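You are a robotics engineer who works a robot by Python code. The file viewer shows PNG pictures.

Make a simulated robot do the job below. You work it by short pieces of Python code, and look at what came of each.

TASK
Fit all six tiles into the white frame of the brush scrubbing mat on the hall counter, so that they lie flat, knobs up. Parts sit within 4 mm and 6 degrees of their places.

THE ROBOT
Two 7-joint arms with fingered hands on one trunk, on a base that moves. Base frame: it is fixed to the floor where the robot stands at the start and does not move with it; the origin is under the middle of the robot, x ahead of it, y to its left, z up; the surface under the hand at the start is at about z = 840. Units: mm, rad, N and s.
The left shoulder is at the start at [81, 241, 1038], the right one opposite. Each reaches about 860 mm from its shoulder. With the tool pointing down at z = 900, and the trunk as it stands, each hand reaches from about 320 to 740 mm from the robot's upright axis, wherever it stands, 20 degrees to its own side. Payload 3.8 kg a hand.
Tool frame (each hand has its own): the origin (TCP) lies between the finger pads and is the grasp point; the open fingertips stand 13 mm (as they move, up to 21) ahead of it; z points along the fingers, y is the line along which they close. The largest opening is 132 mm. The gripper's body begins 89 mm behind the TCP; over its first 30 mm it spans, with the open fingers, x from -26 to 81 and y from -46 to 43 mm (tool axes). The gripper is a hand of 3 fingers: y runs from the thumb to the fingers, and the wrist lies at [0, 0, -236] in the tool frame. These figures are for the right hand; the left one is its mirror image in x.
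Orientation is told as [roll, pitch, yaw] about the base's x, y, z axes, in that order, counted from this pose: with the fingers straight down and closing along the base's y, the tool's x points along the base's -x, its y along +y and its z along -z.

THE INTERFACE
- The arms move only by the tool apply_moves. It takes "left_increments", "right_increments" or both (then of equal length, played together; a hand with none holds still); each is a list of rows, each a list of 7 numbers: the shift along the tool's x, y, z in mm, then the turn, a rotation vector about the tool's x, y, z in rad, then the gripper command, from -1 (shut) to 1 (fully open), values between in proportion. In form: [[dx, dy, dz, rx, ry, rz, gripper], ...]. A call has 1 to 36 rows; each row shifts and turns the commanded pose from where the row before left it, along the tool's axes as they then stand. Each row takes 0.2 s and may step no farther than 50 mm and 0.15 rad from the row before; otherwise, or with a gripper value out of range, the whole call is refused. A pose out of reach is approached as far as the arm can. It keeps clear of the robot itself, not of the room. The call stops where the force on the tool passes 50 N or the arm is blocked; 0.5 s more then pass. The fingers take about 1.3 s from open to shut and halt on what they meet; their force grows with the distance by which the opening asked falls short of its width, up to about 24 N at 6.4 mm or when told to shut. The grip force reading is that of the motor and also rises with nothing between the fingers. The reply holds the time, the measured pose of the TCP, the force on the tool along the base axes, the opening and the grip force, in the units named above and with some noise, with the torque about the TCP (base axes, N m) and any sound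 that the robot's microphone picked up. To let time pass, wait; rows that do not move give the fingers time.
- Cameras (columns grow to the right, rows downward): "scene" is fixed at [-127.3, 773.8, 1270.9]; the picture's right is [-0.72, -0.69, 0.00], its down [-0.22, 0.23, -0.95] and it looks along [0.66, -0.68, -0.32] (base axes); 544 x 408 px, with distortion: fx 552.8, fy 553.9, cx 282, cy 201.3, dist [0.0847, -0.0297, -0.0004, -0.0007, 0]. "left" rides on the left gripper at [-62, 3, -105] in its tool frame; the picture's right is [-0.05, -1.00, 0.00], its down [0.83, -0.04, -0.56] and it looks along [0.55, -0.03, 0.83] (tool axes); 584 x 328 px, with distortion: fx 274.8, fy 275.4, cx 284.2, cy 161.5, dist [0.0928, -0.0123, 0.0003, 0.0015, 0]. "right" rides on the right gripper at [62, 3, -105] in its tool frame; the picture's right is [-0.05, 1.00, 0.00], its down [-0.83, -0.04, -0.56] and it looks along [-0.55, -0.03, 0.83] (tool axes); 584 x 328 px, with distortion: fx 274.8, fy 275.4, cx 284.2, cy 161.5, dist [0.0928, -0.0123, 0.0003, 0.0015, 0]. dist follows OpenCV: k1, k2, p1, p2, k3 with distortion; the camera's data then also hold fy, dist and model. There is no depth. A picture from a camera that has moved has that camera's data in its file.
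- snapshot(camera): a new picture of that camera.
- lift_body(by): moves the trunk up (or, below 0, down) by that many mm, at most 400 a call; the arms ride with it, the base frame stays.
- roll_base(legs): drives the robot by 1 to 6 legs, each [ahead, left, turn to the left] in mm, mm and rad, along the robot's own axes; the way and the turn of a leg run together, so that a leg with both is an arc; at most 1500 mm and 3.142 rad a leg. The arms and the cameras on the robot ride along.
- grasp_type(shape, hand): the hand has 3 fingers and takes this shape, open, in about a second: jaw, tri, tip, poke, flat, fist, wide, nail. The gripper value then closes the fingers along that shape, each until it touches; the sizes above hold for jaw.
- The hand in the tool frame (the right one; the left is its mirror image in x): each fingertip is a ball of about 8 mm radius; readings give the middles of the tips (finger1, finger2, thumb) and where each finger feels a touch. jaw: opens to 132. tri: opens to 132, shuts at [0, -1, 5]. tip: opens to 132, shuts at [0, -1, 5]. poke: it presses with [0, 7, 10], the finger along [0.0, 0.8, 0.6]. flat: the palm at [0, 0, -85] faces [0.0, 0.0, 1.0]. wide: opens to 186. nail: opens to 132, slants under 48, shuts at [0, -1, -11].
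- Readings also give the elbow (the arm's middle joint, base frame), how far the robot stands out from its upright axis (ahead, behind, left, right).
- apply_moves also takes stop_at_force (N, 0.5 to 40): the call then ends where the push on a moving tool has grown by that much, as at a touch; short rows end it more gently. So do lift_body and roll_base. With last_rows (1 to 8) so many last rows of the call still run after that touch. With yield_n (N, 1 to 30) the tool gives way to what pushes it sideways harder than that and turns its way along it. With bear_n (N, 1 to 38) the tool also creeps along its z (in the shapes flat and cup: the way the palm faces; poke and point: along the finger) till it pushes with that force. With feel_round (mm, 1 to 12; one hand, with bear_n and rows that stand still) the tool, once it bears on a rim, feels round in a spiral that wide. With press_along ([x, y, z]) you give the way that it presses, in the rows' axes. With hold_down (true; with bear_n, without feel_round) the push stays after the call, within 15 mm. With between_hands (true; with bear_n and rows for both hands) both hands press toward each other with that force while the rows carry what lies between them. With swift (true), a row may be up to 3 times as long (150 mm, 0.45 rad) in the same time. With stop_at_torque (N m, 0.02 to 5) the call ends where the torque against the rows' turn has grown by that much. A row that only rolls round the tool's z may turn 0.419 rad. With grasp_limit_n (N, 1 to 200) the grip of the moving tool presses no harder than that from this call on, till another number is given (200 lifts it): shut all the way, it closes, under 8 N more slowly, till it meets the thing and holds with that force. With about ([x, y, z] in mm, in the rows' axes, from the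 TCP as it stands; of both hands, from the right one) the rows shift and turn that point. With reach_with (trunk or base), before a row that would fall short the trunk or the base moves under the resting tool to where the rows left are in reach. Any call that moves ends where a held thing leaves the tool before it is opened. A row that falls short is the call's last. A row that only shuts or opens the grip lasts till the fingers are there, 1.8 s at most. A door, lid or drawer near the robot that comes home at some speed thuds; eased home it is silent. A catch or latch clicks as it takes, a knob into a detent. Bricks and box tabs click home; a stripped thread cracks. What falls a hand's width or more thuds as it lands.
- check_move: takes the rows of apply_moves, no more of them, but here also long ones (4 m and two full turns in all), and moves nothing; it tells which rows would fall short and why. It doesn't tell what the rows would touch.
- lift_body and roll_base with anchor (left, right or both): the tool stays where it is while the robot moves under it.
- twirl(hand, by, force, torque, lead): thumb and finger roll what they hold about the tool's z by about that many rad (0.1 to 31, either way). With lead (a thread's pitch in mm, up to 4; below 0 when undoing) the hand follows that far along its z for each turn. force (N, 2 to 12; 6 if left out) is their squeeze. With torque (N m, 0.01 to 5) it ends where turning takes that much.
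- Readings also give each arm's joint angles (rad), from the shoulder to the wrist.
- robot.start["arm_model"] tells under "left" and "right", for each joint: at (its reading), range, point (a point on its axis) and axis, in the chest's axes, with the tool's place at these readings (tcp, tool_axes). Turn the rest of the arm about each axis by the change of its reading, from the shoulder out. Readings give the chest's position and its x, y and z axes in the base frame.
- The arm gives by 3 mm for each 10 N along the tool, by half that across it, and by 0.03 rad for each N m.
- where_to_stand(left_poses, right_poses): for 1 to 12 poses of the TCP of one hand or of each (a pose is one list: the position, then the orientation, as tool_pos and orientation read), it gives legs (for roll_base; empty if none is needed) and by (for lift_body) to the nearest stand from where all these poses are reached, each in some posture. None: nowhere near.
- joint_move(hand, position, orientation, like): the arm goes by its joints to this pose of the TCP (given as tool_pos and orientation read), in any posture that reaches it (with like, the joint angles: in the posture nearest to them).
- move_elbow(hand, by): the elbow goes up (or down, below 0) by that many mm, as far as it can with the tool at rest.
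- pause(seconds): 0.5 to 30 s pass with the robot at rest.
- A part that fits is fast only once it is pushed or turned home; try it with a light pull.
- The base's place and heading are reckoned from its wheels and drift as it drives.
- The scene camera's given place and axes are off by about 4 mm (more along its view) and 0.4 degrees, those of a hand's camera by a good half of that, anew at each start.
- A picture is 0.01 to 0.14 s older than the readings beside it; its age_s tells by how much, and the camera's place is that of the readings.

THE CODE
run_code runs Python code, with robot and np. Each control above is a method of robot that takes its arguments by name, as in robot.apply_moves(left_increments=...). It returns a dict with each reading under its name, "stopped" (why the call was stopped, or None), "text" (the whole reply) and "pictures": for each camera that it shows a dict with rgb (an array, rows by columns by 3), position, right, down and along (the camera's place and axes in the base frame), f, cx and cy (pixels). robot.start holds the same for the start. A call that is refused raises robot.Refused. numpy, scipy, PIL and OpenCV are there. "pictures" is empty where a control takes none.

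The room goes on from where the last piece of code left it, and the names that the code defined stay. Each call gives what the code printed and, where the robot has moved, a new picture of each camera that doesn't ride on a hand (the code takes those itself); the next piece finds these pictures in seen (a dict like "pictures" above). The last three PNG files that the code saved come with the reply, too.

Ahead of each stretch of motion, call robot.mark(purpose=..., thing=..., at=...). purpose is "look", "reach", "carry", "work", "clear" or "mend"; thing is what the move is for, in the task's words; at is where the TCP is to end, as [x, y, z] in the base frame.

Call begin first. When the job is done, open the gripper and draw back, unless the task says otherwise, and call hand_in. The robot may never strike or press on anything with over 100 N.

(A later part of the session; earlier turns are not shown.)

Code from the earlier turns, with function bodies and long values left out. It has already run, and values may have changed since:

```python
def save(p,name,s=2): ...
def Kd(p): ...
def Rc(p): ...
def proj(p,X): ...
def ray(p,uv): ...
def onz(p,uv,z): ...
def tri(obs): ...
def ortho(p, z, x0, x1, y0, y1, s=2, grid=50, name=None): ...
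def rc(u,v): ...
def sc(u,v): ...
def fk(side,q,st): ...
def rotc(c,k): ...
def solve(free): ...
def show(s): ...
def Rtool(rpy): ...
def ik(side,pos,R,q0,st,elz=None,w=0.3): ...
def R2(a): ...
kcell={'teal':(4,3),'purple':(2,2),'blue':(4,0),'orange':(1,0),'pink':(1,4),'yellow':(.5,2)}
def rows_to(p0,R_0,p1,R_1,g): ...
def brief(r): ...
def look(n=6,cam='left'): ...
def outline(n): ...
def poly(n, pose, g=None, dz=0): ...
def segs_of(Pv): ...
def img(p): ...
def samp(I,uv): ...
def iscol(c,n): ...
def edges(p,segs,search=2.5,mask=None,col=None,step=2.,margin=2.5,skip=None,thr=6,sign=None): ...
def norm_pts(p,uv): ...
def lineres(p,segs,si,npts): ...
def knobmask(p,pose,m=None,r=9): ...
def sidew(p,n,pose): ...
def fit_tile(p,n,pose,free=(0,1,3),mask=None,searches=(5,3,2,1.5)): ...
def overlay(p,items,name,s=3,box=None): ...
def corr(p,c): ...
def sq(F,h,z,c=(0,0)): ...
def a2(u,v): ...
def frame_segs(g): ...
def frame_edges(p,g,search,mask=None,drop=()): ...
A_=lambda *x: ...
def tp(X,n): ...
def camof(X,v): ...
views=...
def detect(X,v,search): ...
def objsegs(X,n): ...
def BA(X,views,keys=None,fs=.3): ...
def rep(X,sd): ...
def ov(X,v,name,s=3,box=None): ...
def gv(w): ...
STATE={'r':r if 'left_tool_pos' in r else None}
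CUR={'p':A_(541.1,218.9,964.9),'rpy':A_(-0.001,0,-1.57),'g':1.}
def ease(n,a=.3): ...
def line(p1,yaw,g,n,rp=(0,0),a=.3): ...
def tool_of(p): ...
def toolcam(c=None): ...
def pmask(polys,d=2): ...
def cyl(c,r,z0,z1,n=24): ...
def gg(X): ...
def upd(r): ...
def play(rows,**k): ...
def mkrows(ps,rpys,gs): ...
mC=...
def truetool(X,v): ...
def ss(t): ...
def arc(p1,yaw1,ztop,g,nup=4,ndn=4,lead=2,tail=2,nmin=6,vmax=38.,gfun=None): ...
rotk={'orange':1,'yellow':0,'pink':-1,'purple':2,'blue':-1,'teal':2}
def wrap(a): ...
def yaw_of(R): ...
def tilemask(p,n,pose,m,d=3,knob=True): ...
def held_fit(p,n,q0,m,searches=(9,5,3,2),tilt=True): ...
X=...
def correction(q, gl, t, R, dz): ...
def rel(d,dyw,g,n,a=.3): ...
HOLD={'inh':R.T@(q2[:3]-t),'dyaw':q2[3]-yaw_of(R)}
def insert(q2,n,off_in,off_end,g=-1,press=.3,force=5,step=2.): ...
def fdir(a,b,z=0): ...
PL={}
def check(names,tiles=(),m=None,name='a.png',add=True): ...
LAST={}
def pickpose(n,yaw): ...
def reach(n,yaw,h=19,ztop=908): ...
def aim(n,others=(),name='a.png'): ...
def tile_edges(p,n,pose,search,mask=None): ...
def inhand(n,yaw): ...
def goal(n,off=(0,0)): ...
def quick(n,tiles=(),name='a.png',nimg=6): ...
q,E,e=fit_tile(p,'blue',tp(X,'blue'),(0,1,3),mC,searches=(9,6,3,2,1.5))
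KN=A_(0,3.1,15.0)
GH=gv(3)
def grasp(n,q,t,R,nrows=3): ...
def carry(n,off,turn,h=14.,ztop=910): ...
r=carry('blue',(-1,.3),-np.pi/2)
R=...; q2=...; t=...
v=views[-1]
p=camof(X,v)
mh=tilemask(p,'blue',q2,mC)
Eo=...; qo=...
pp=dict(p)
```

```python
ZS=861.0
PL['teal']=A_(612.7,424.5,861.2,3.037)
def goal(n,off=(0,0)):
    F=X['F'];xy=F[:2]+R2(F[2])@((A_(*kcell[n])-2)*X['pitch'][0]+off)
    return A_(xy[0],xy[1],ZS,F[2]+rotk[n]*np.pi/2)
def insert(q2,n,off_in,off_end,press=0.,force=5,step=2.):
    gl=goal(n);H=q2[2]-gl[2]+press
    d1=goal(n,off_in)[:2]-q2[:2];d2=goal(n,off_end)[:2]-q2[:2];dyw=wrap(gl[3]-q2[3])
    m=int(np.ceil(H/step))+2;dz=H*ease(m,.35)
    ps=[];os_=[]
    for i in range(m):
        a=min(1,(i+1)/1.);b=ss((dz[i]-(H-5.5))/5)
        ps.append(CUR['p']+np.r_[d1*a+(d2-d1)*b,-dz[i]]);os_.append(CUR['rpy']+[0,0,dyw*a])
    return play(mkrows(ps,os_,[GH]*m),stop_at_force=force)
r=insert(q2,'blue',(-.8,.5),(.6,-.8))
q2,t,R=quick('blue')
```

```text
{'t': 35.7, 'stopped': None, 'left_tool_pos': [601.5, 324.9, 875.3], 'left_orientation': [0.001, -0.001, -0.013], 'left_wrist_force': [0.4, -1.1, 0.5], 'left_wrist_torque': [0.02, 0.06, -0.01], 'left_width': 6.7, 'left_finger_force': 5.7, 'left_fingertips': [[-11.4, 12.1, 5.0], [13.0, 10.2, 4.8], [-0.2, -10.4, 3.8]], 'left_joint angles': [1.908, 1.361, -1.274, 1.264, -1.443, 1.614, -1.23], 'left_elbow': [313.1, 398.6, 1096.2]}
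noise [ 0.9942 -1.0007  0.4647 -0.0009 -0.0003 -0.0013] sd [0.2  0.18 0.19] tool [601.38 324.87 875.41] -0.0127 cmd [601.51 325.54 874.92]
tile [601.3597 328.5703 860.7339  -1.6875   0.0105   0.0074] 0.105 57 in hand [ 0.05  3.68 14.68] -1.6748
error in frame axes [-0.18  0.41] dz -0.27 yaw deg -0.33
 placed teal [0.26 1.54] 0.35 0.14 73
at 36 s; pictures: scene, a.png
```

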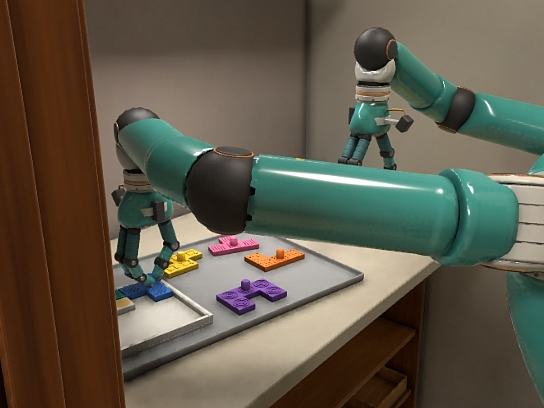

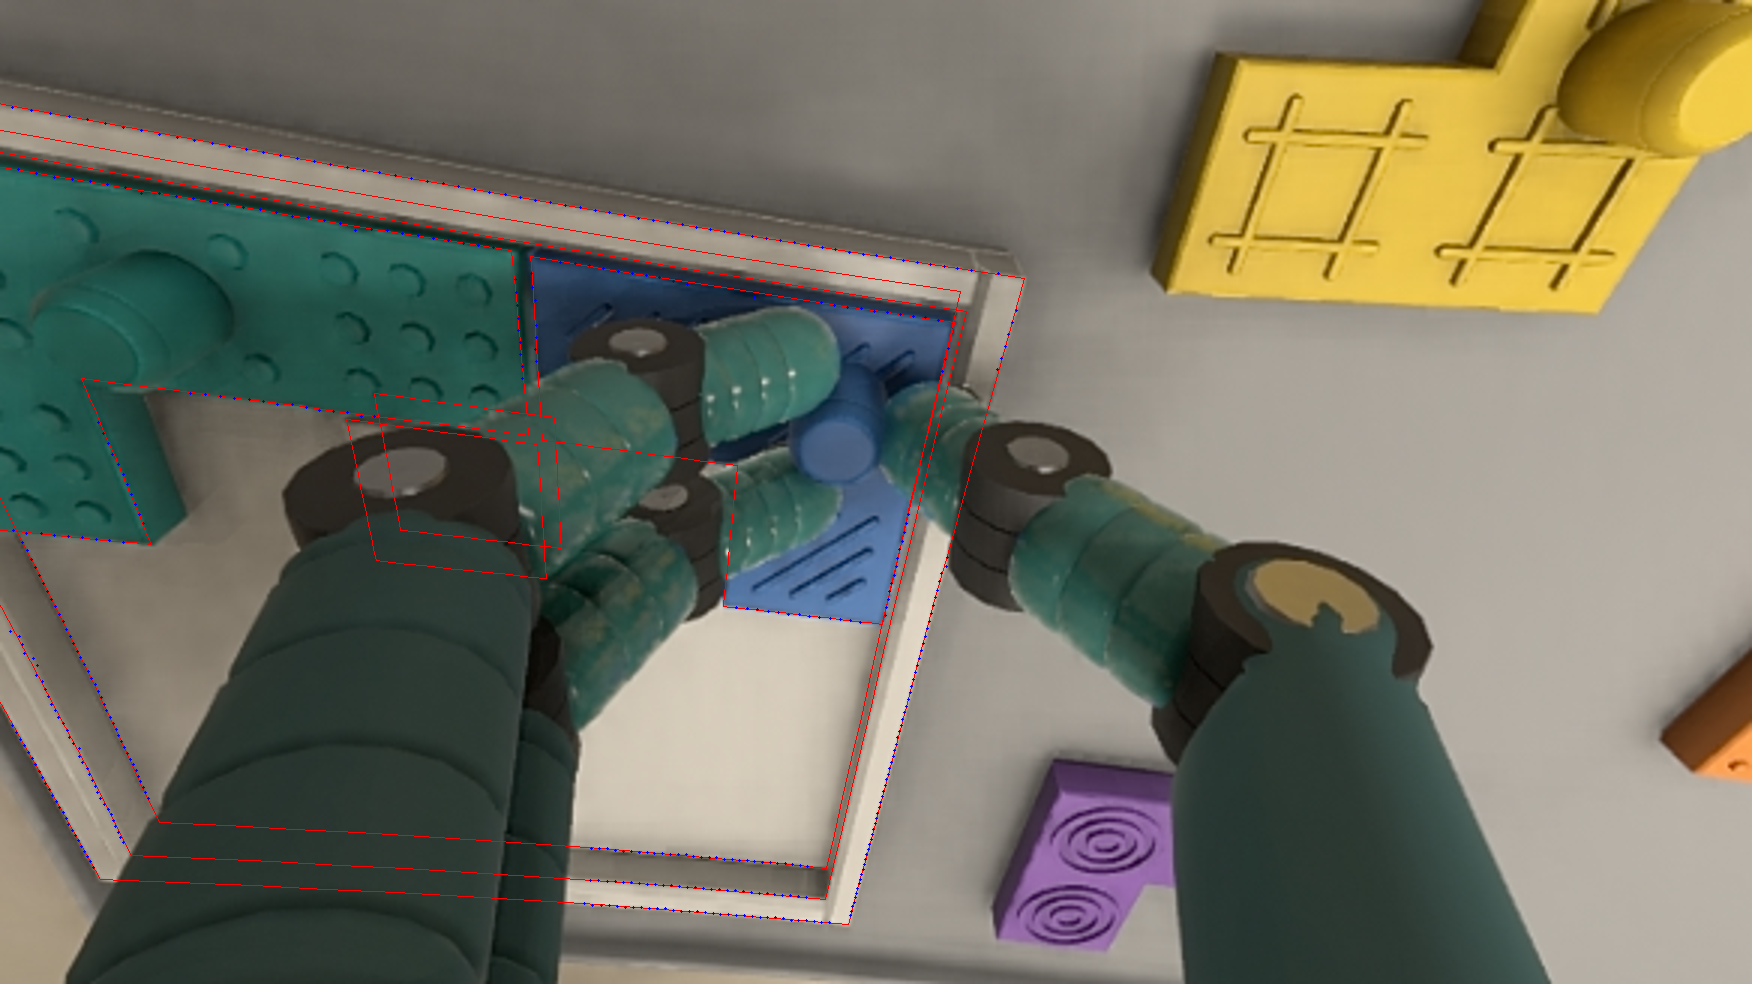

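```python
def release(n,a=0,b=0):
    rows=(rel(fdir(a,b,0),0,GH,2) if (a or b) else [])
    if not rows: CUR['pt']=CUR['p'].copy();CUR['ot']=CUR['rpy'].copy()
    else: play(rows)
    robot.mark(purpose='clear',thing=n+' tile',at=[float(x) for x in CUR['p']+[0,0,30]])
    return play([[0,0,0,0,0,0,gv(22)]])
r=release('blue',1.0,-1.2)
t,R=check(['blue','teal'],name='b.png')
PL['blue']=LAST['blue'].copy()
r=reach('orange',np.radians(84))
q,t,R=aim('orange',['pink'])
```

```text
{'t': 36.2, 'stopped': None, 'left_tool_pos': [601.8, 324.7, 875.1], 'left_orientation': [0.001, -0.001, -0.011], 'left_wrist_force': [-0.2, 0.5, 1.9], 'left_wrist_torque': [0.04, 0.01, -0.03], 'left_width': 6.7, 'left_finger_force': 6.2, 'left_fingertips': [[-11.4, 12.1, 5.0], [13.0, 10.2, 4.8], [-0.2, -10.4, 3.8]], 'left_joint angles': [1.908, 1.36, -1.276, 1.262, -1.443, 1.614, -1.23], 'left_elbow': [314.8, 400.3, 1093.1]}
{'t': 37.7, 'stopped': None, 'left_tool_pos': [601.3, 323.8, 876.6], 'left_orientation': [0.001, -0.001, -0.013], 'left_wrist_force': [0.0, 0.3, 1.4], 'left_wrist_torque': [0.01, 0.01, 0.0], 'left_width': 24.1, 'left_finger_force': 0.1, 'left_fingertips': [[-12.7, 18.5, 4.6], [12.2, 22.7, 5.2], [-0.3, -19.9, 4.2]], 'left_joint angles': [1.908, 1.358, -1.274, 1.262, -1.443, 1.614, -1.229], 'left_elbow': [314.8, 400.3, 1093.1]}
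noise [ 0.2242 -0.0233  0.2438 -0.0007  0.0003 -0.0003] tool [602.16 323.9  875.48] -0.0122
blue flat fit [0.32 0.53] -0.16 0.16 | free [0.5  0.59] dz 0.35 [-0.     0.004] 0.09 61
teal flat fit [0.26 1.62] 0.44 0.1 | free [0.61 1.3 ] dz 0.95 [-0.002 -0.01 ] 0.08 63
17 every row is in reach
{'t': 41.6, 'stopped': None, 'left_tool_pos': [531.7, 98.5, 891.1], 'left_orientation': [0.003, -0.002, 1.464], 'left_wrist_force': [-0.5, 0.5, 0.2], 'left_wrist_torque': [-0.02, 0.04, 0.01], 'left_width': 22.7, 'left_finger_force': 0.1, 'left_fingertips': [[-12.7, 18.5, 4.6], [12.2, 19.7, 5.0], [-0.3, -19.9, 4.2]], 'left_joint angles': [2.075, 1.15, -1.332, 1.728, -1.384, 1.593, 0.942], 'left_elbow': [361.0, 343.5, 1115.4]}
noise [ 1.8575 -0.3633  1.1682  0.0002  0.0001 -0.0005] tool [533.1   98.02 889.89] 1.4619 cmd [531.19  97.3  890.64] [0.     0.     1.4661]
orange [527.906  97.604 856.635  -0.114] 0.21 model [528.108  97.628  -0.115] in tool [ 1.05  5.09 33.25]
at 42 s; pictures: scene, b.png, a.png
```

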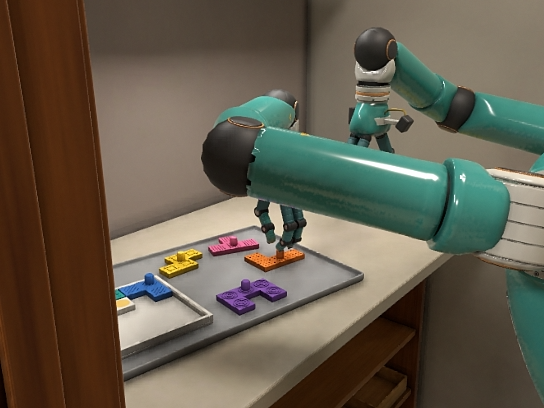

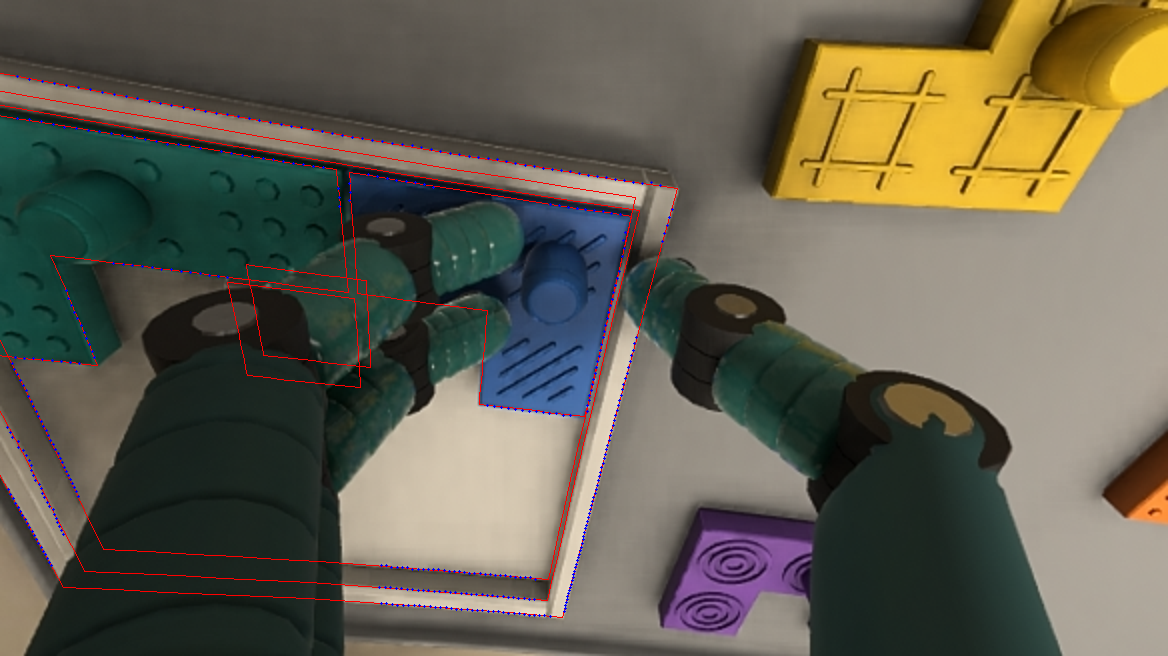

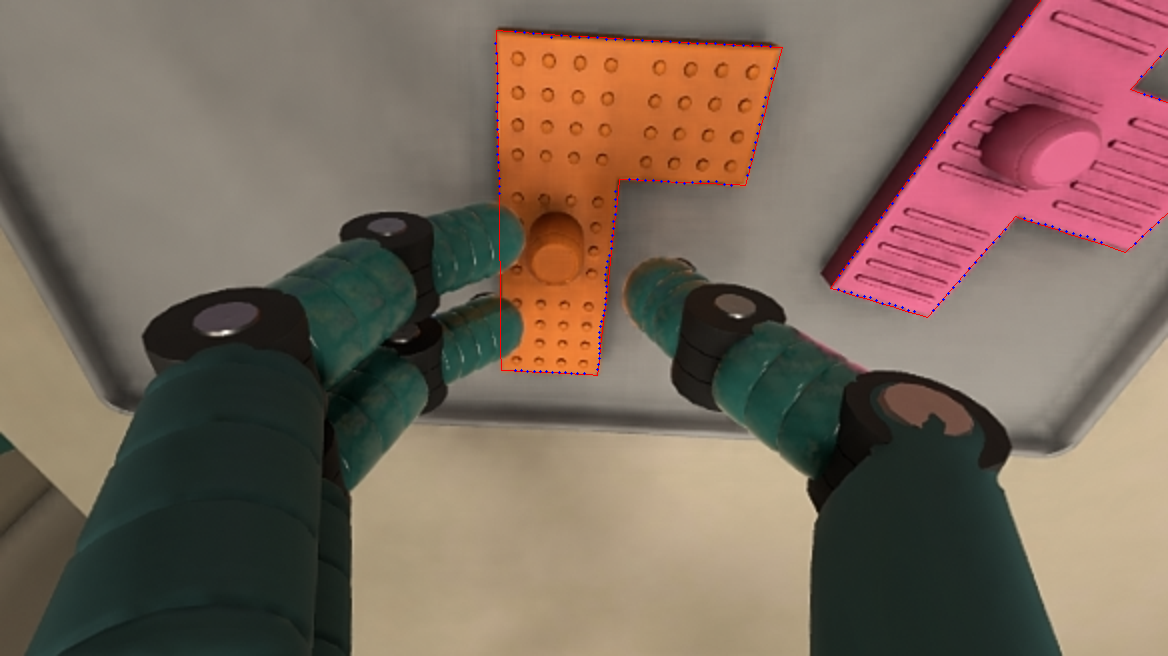

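```python
KN=A_(0,3.4,14.9)
grasp('orange',q,t,R)
```

```text
move [ -1.81  -0.82 -18.35]
{'t': 43.8, 'stopped': None, 'left_tool_pos': [529.5, 95.6, 871.6], 'left_orientation': [0.003, -0.002, 1.464], 'left_wrist_force': [-0.4, 0.1, -0.1], 'left_wrist_torque': [0.01, 0.0, 0.04], 'left_width': 8.2, 'left_finger_force': 4.7, 'left_fingertips': [[-12.1, 12.0, 4.8], [11.5, 11.4, 4.7], [0.6, -12.0, 3.6]], 'left_joint angles': [2.044, 1.145, -1.34, 1.744, -1.41, 1.562, 0.955], 'left_elbow': [361.0, 343.8, 1108.1]}
[[-7.1, 7.3, 5.4], [5.4, 6.7, 4.9], [-0.9, -5.3, 4.2]]
tool [529.18  96.52 872.94] cmd [529.38  96.48 872.28] tile [526.058  97.214 858.04   -0.109   0.      0.   ] 0.18 [526.066  97.121 857.562  -0.109  -0.012  -0.008] 0.17 in hand [-0.23  3.14 15.38]
at 44 s; pictures: scene, a.png
```

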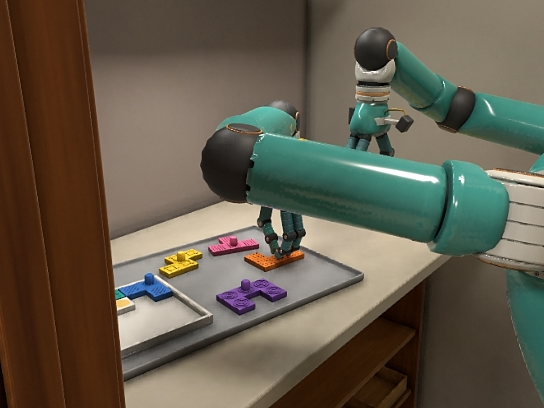

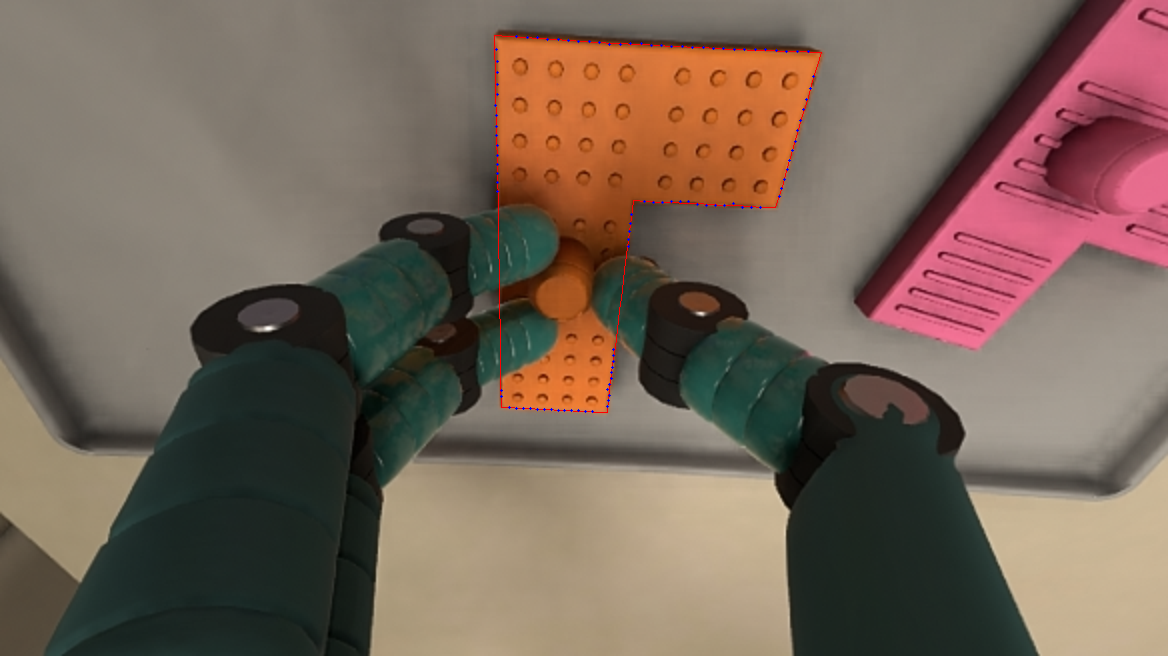

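```python
r=carry('orange',(.1,1.2),np.pi/2)
if r['stopped'] is None: q2,t,R=quick('orange')
```

```text
21 every row is in reach [507.  343.  890.4] 3.032834757452786
{'t': 48.4, 'stopped': None, 'left_tool_pos': [507.1, 345.0, 889.3], 'left_orientation': [0.001, -0.003, 3.031], 'left_wrist_force': [-0.5, -0.3, 0.6], 'left_wrist_torque': [-0.01, -0.01, -0.01], 'left_width': 5.9, 'left_finger_force': 5.8, 'left_fingertips': [[-12.1, 10.5, 5.5], [12.3, 9.8, 4.4], [-0.1, -11.1, 3.1]], 'left_joint angles': [1.939, 1.682, -1.361, 1.693, -1.342, 1.55, 1.92], 'left_elbow': [230.1, 448.5, 1128.1]}
[[-6.7, 6.8, 4.9], [5.7, 7.5, 5.0], [-0.2, -4.7, 3.8]]
noise [-0.2426  0.4882 -0.3266 -0.0001  0.0003 -0.0002] sd [0.23 0.31 0.26] tool [506.37 343.78 889.98] 3.0292 cmd [507.   343.03 890.38]
tile [505.8438 340.1143 875.7671   1.444    0.0102  -0.0006] 0.159 100 in hand [-0.07  3.69 14.21] -1.5851
error in frame axes [-0.5   1.31] dz 14.77 yaw deg -0.91
 placed teal [1.04 1.48] 0.43 0.18 66
 placed blue [1.76 0.43] 0.33 0.2 74
at 48 s; pictures: scene, a.png
```

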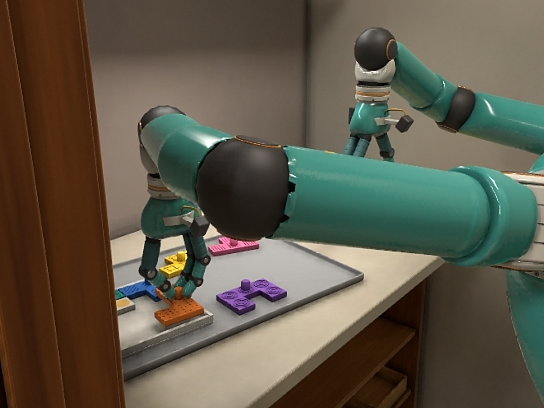

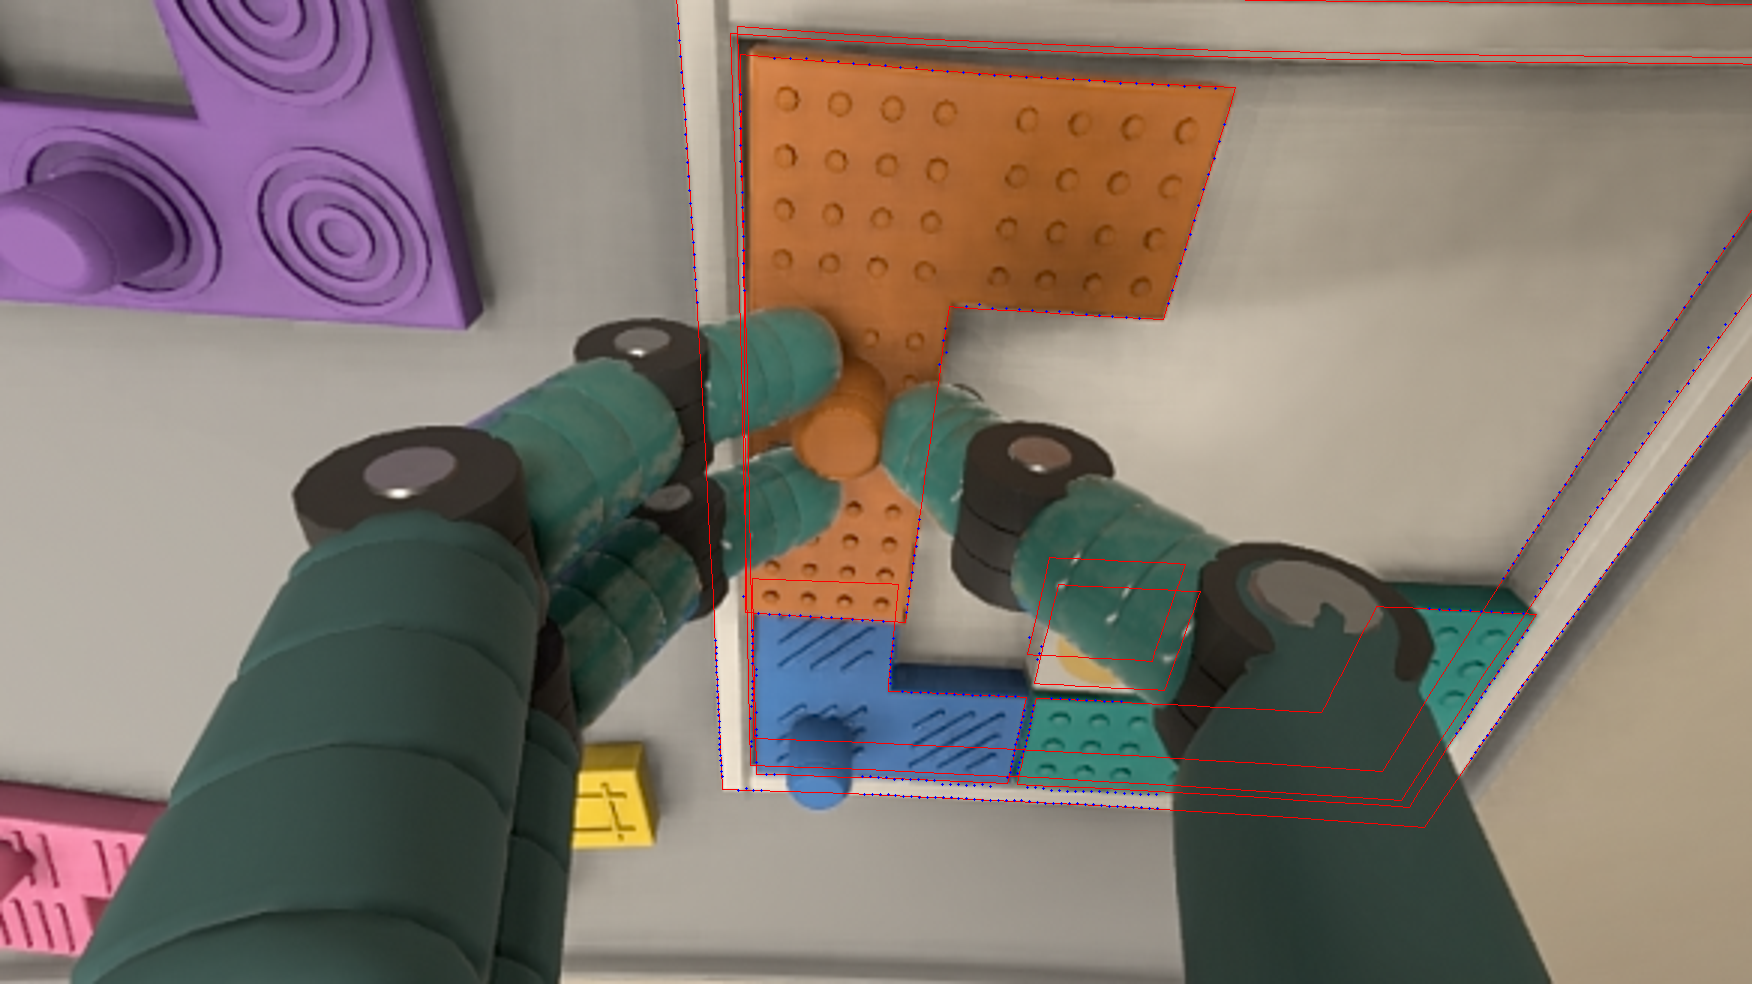

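```python
ZS=861.3
r=insert(q2,'orange',(.1,1.1),(-.8,-1.2),press=-.2)
q2,t,R=quick('orange')
```

```text
{'t': 50.7, 'stopped': None, 'left_tool_pos': [505.8, 341.5, 877.2], 'left_orientation': [0.001, -0.002, 3.045], 'left_wrist_force': [-0.4, 0.4, 0.9], 'left_wrist_torque': [0.03, 0.0, 0.03], 'left_width': 5.9, 'left_finger_force': 5.8, 'left_fingertips': [[-12.1, 10.5, 5.5], [12.3, 9.8, 4.4], [-0.1, -11.1, 3.1]], 'left_joint angles': [1.913, 1.676, -1.367, 1.702, -1.353, 1.517, 1.944], 'left_elbow': [229.7, 450.1, 1121.9]}
noise [ 0.5344  0.858   0.1926 -0.0001  0.001  -0.0006] sd [0.18 0.21 0.14] tool [506.76 341.44 876.51] 3.0444 cmd [506.42 340.57 876.11]
tile [505.9167 338.059  861.8304   1.4533  -0.0092   0.006 ] 0.158 100 in hand [-0.49  3.43 14.68] -1.5911
error in frame axes [-0.2  -0.72] dz 0.53 yaw deg -0.37
 placed teal [1.28 1.44] 0.12 0.25 70
 placed blue [1.87 0.65] 0.52 0.3 87
at 51 s; pictures: scene, a.png
```

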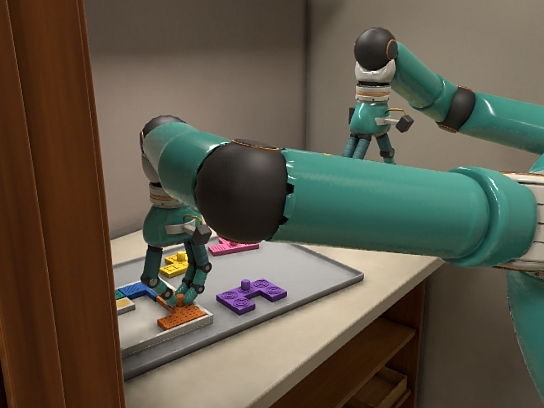

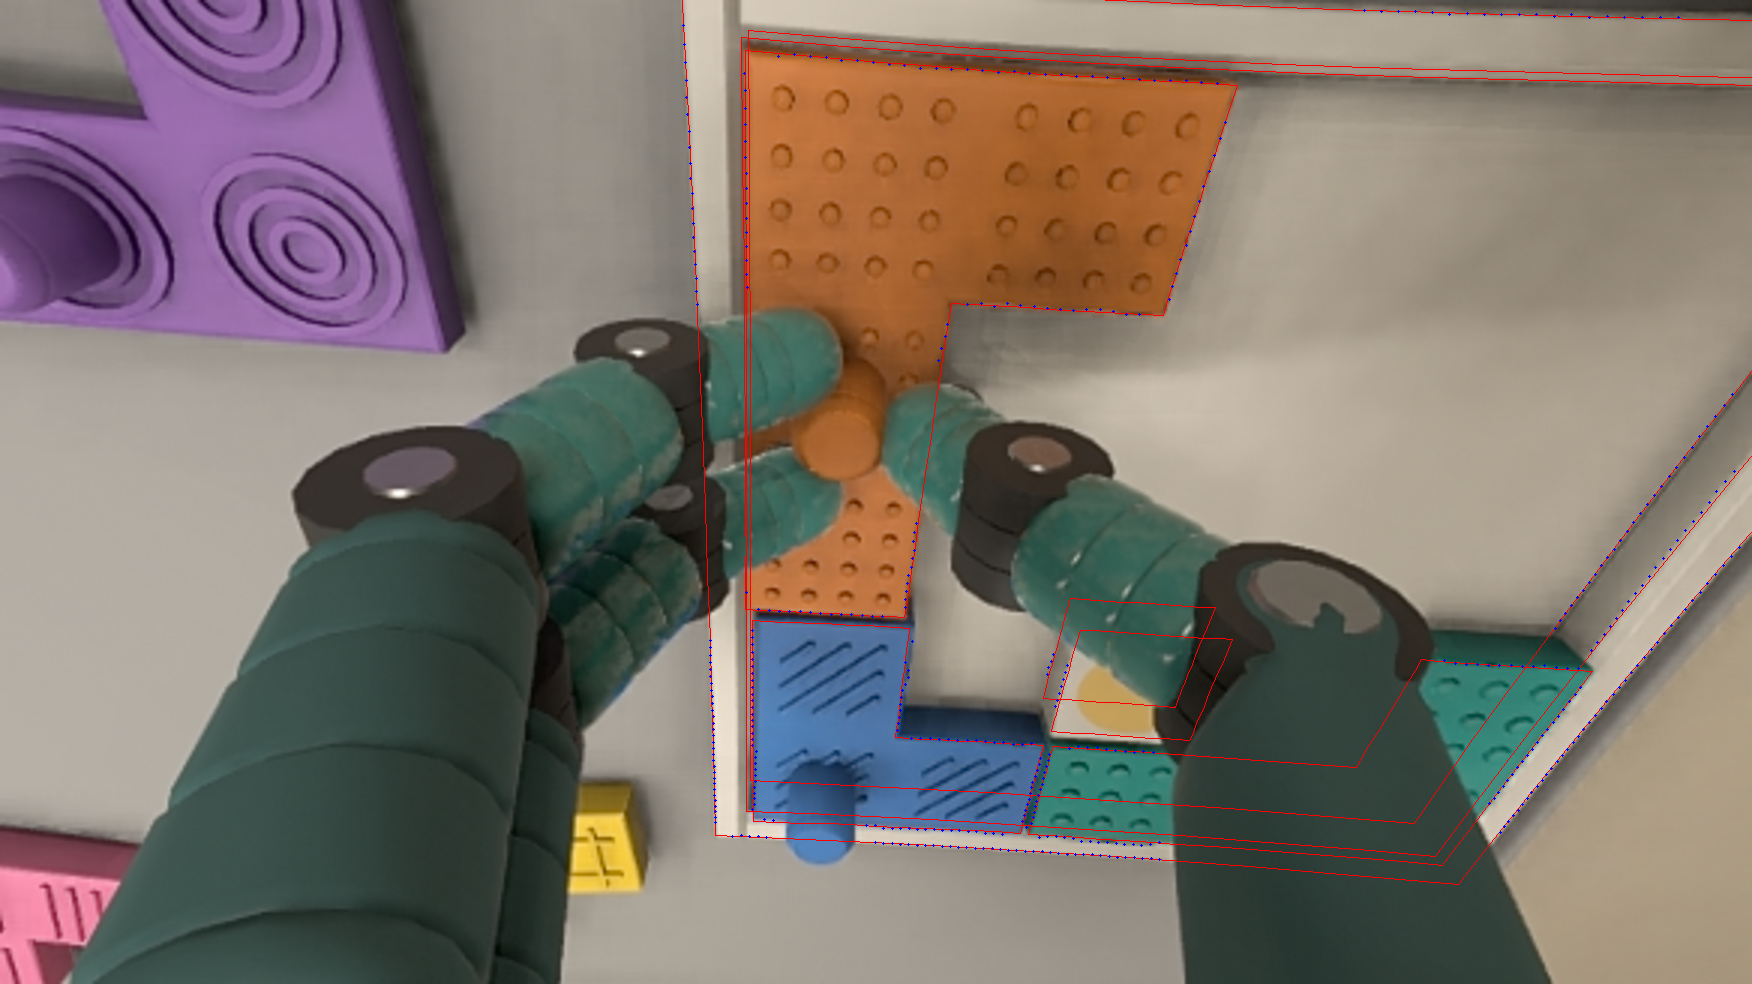

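```python
r=release('orange')
t,R=check(['orange','blue','teal'],name='b.png')
PL['orange']=LAST['orange'].copy()
r=reach('pink',np.radians(68))
q,t,R=aim('pink',[])
```

```text
{'t': 51.9, 'stopped': None, 'left_tool_pos': [507.1, 340.9, 875.4], 'left_orientation': [0.001, -0.002, 3.045], 'left_wrist_force': [0.0, -0.1, 0.1], 'left_wrist_torque': [-0.01, -0.01, 0.0], 'left_width': 22.4, 'left_finger_force': 0.0, 'left_fingertips': [[-12.1, 18.3, 5.1], [12.4, 19.0, 4.9], [-0.1, -19.7, 4.8]], 'left_joint angles': [1.911, 1.676, -1.368, 1.703, -1.354, 1.515, 1.944], 'left_elbow': [229.7, 450.1, 1121.9]}
noise [0.4966 0.8574 0.5321 0.0009 0.0004 0.0005] tool [506.65 341.36 875.33] 3.0437
orange flat fit [-0.21 -0.68] -0.33 0.25 | free [-0.36 -0.64] dz 0.73 [-0.025  0.013] 0.17 112
blue flat fit [1.32 0.59] -0.37 0.47 | free [-1.86 -0.21] dz 2.84 [-0.025  0.004] 0.2 100
teal flat fit [2.34 1.09] -1.32 0.16 | free [-49.4  -14.83] dz 38.91 [0.08  0.202] 0.16 37
20 every row is in reach
{'t': 56.2, 'stopped': None, 'left_tool_pos': [637.4, 114.2, 889.7], 'left_orientation': [0.004, -0.001, 1.186], 'left_wrist_force': [0.9, -0.2, 0.6], 'left_wrist_torque': [0.0, 0.0, -0.03], 'left_width': 22.4, 'left_finger_force': 0.1, 'left_fingertips': [[-12.1, 18.3, 5.1], [12.4, 19.0, 4.9], [-0.1, -19.7, 4.8]], 'left_joint angles': [2.072, 0.93, -1.326, 1.159, -1.454, 1.644, 0.307], 'left_elbow': [391.0, 279.8, 1102.0]}
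noise [ 2.321   0.4623 -0.6344  0.0003 -0.0013 -0.0004] tool [639.09 113.49 889.46] 1.1842 cmd [639.02 114.17 890.54] [0.     0.     1.1868]
pink [635.699 115.467 856.635  -0.379] 0.36 model [635.865 115.444  -0.38 ] in tool [-0.5   3.83 32.83]
at 56 s; pictures: scene, b.png, a.png
```

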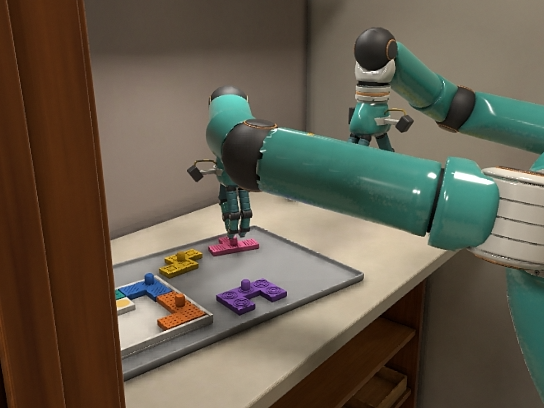

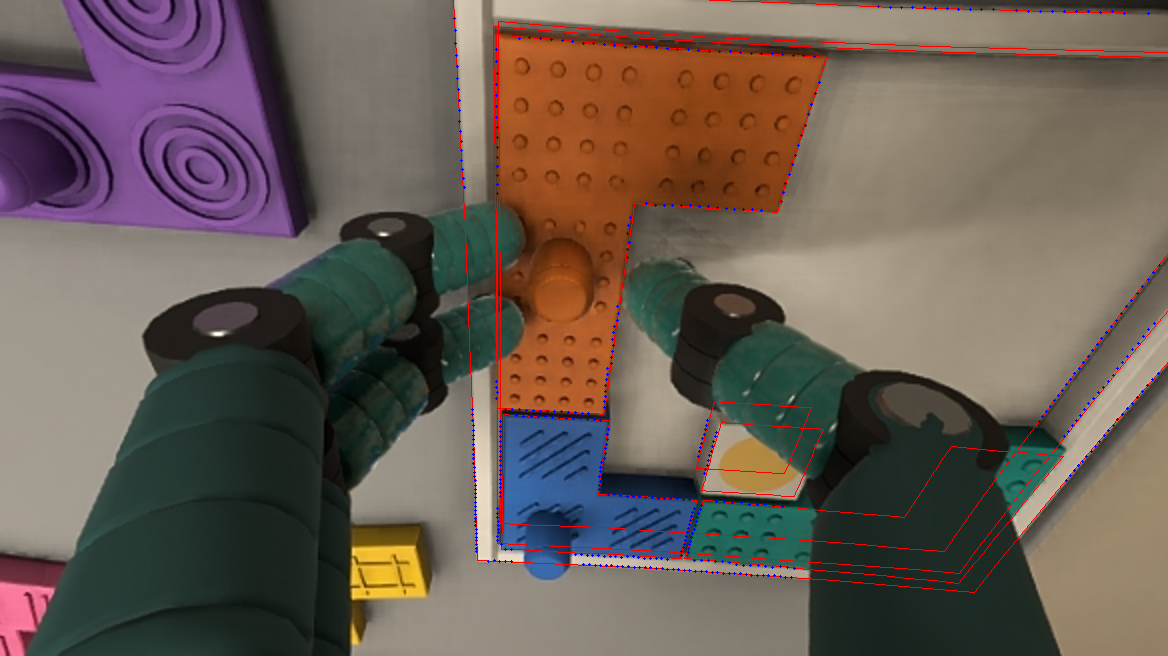

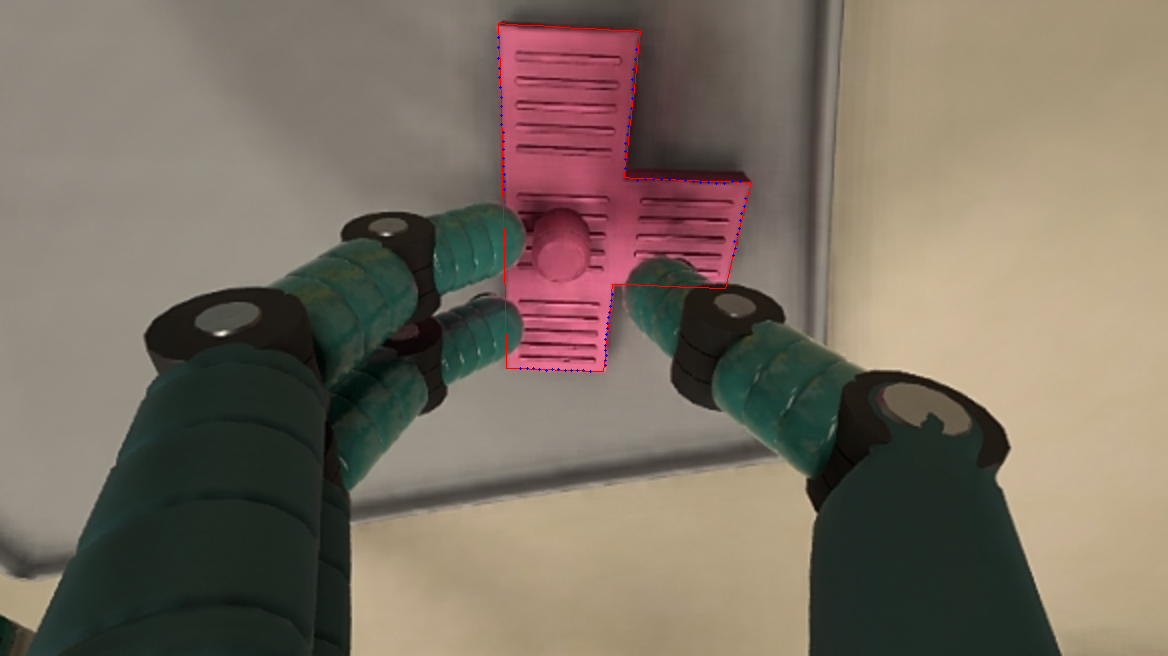

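```python
grasp('pink',q,t,R)
rr=STATE['r']
if 4.5<rr['left_width']<10 and rr['left_finger_force']>3 and all(x is not None and len(x)==3 for x in rr['left_touch']) and len(rr['left_touch'])==3 and HOLD['inh'][2]<16.2:
    r=carry('pink',(0,-1.2),np.radians(-75))
    if r['stopped'] is None: q2,t,R=quick('pink',name='b.png')
```

```text
move [ -0.22   0.67 -17.93]
{'t': 58.4, 'stopped': None, 'left_tool_pos': [639.2, 115.6, 871.6], 'left_orientation': [0.002, 0.001, 1.186], 'left_wrist_force': [-0.3, 0.0, 0.2], 'left_wrist_torque': [0.0, -0.01, 0.0], 'left_width': 7.0, 'left_finger_force': 5.6, 'left_fingertips': [[-12.1, 10.7, 5.2], [11.7, 12.1, 4.9], [-0.3, -10.5, 4.5]], 'left_joint angles': [2.044, 0.93, -1.332, 1.169, -1.466, 1.614, 0.311], 'left_elbow': [395.7, 281.2, 1089.6]}
[[-5.8, 6.5, 5.2], [6.5, 8.0, 5.6], [0.8, -3.7, 3.7]]
tool [638.1  115.07 872.75] cmd [638.79 114.84 872.6 ] tile [634.351 115.622 857.857  -0.349   0.      0.   ] 0.26 [634.328 115.574 857.489  -0.347  -0.002  -0.016] 0.23 in hand [ 0.96  3.66 15.27]
21 every row is in reach [520.6 460.9 890.6] -0.14973074757962213
{'t': 62.9, 'stopped': None, 'left_tool_pos': [521.1, 459.6, 889.7], 'left_orientation': [0.004, 0.0, -0.151], 'left_wrist_force': [-0.5, -0.3, 0.2], 'left_wrist_torque': [0.03, -0.02, 0.0], 'left_width': 6.4, 'left_finger_force': 5.5, 'left_fingertips': [[-12.1, 10.7, 5.2], [11.7, 12.1, 4.9], [-0.3, -10.5, 4.5]], 'left_joint angles': [1.766, 1.693, -1.227, 1.333, -1.374, 1.592, -1.637], 'left_elbow': [220.9, 458.9, 1113.3]}
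[[-5.8, 6.3, 4.7], [7.2, 7.7, 4.9], [0.5, -4.2, 4.5]]
noise [-0.2547  0.8051  0.0365  0.0003  0.0001 -0.0008] sd [0.24 0.31 0.28] tool [520.22 460.36 890.15] -0.1502 cmd [520.62 460.87 890.57]
tile [519.3583 463.9554 874.4279  -1.6661  -0.0082   0.0054] 0.176 92 in hand [ 1.41  3.41 15.72] -1.5159
error in frame axes [-0.78 -1.96] dz 13.13 yaw deg 0.9
 placed teal [0.04 0.94] -0.06 0.08 14
 placed blue not seen
 placed orange [-0.57 -1.19] 0.24 0.21 68
at 63 s; pictures: scene, a.png, b.png
```

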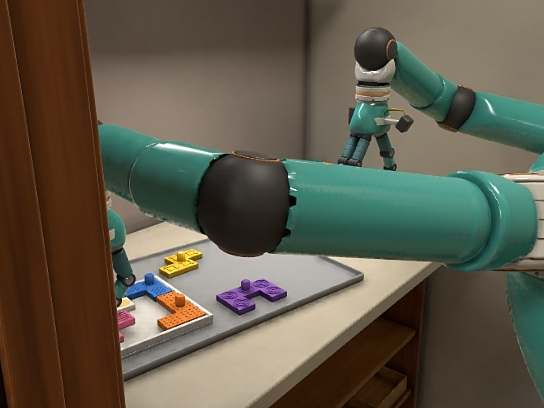

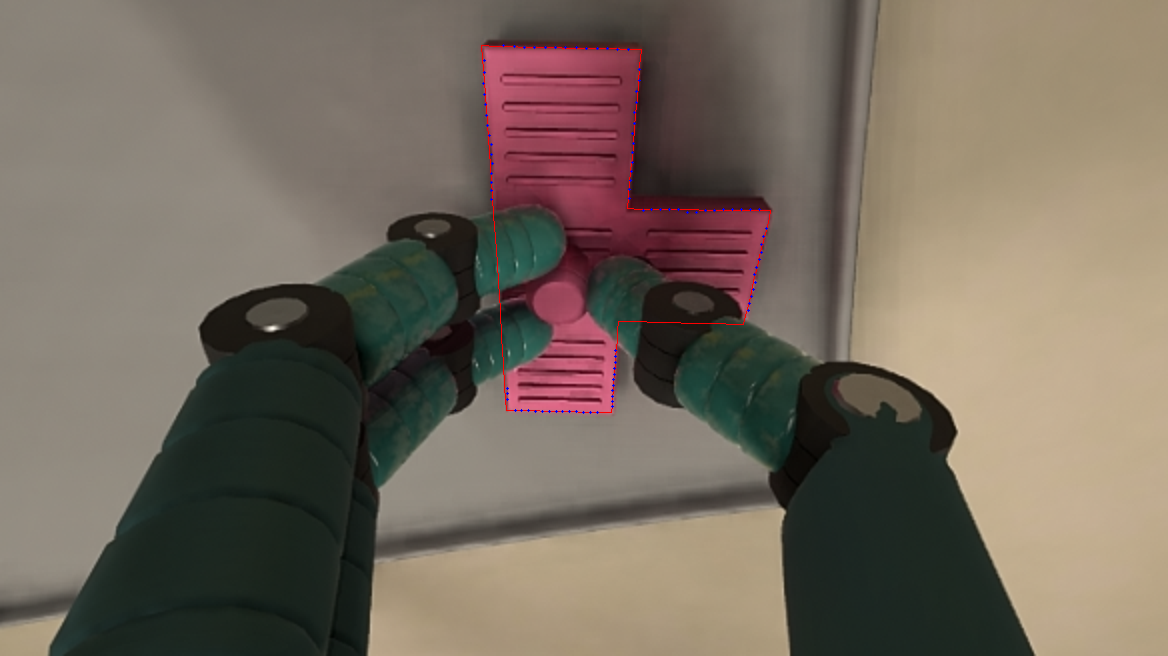

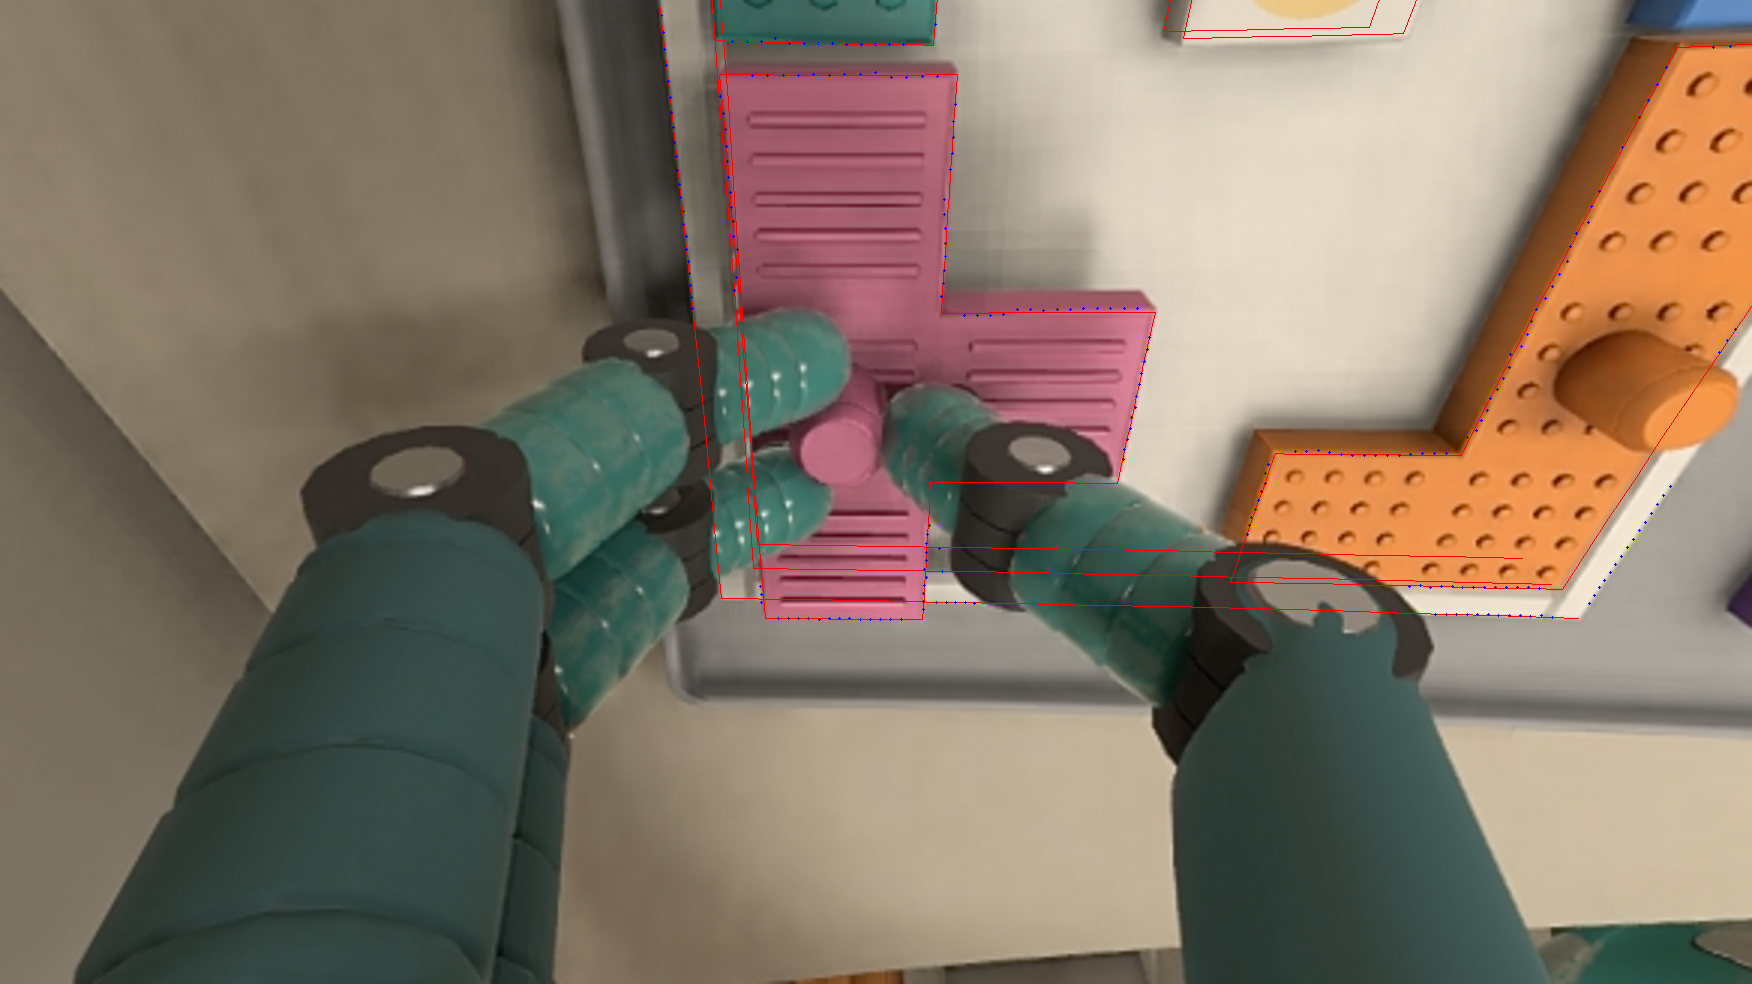

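```python
r=insert(q2,'pink',(-.2,-1.0),(-.7,1.2),press=-.1)
q2,t,R=quick('pink')
```

```text
{'t': 65.1, 'stopped': None, 'left_tool_pos': [520.8, 464.1, 877.5], 'left_orientation': [0.003, -0.001, -0.168], 'left_wrist_force': [0.2, -0.6, -0.7], 'left_wrist_torque': [-0.01, 0.01, 0.0], 'left_width': 6.9, 'left_finger_force': 5.8, 'left_fingertips': [[-12.1, 10.7, 5.2], [11.7, 12.1, 4.9], [0.1, -10.8, 4.0]], 'left_joint angles': [1.737, 1.691, -1.234, 1.33, -1.37, 1.559, -1.663], 'left_elbow': [219.2, 456.8, 1112.0]}
noise [ 1.4165  0.2781 -0.1971  0.0002 -0.0004 -0.0011] sd [0.21 0.26 0.28] tool [520.54 463.46 877.13] -0.1675 cmd [521.05 464.   877.54]
tile [519.7615 466.6624 861.179   -1.6792  -0.0377   0.0064] 0.132 93 in hand [ 1.33  3.   15.96] -1.5117
error in frame axes [-0.68  0.77] dz -0.12 yaw deg 0.15
 placed teal [0.75 1.25] 0.05 0.05 14
 placed blue not seen
 placed orange [-0.62 -1.8 ] -0.35 0.17 57
at 65 s; pictures: scene, a.png
```

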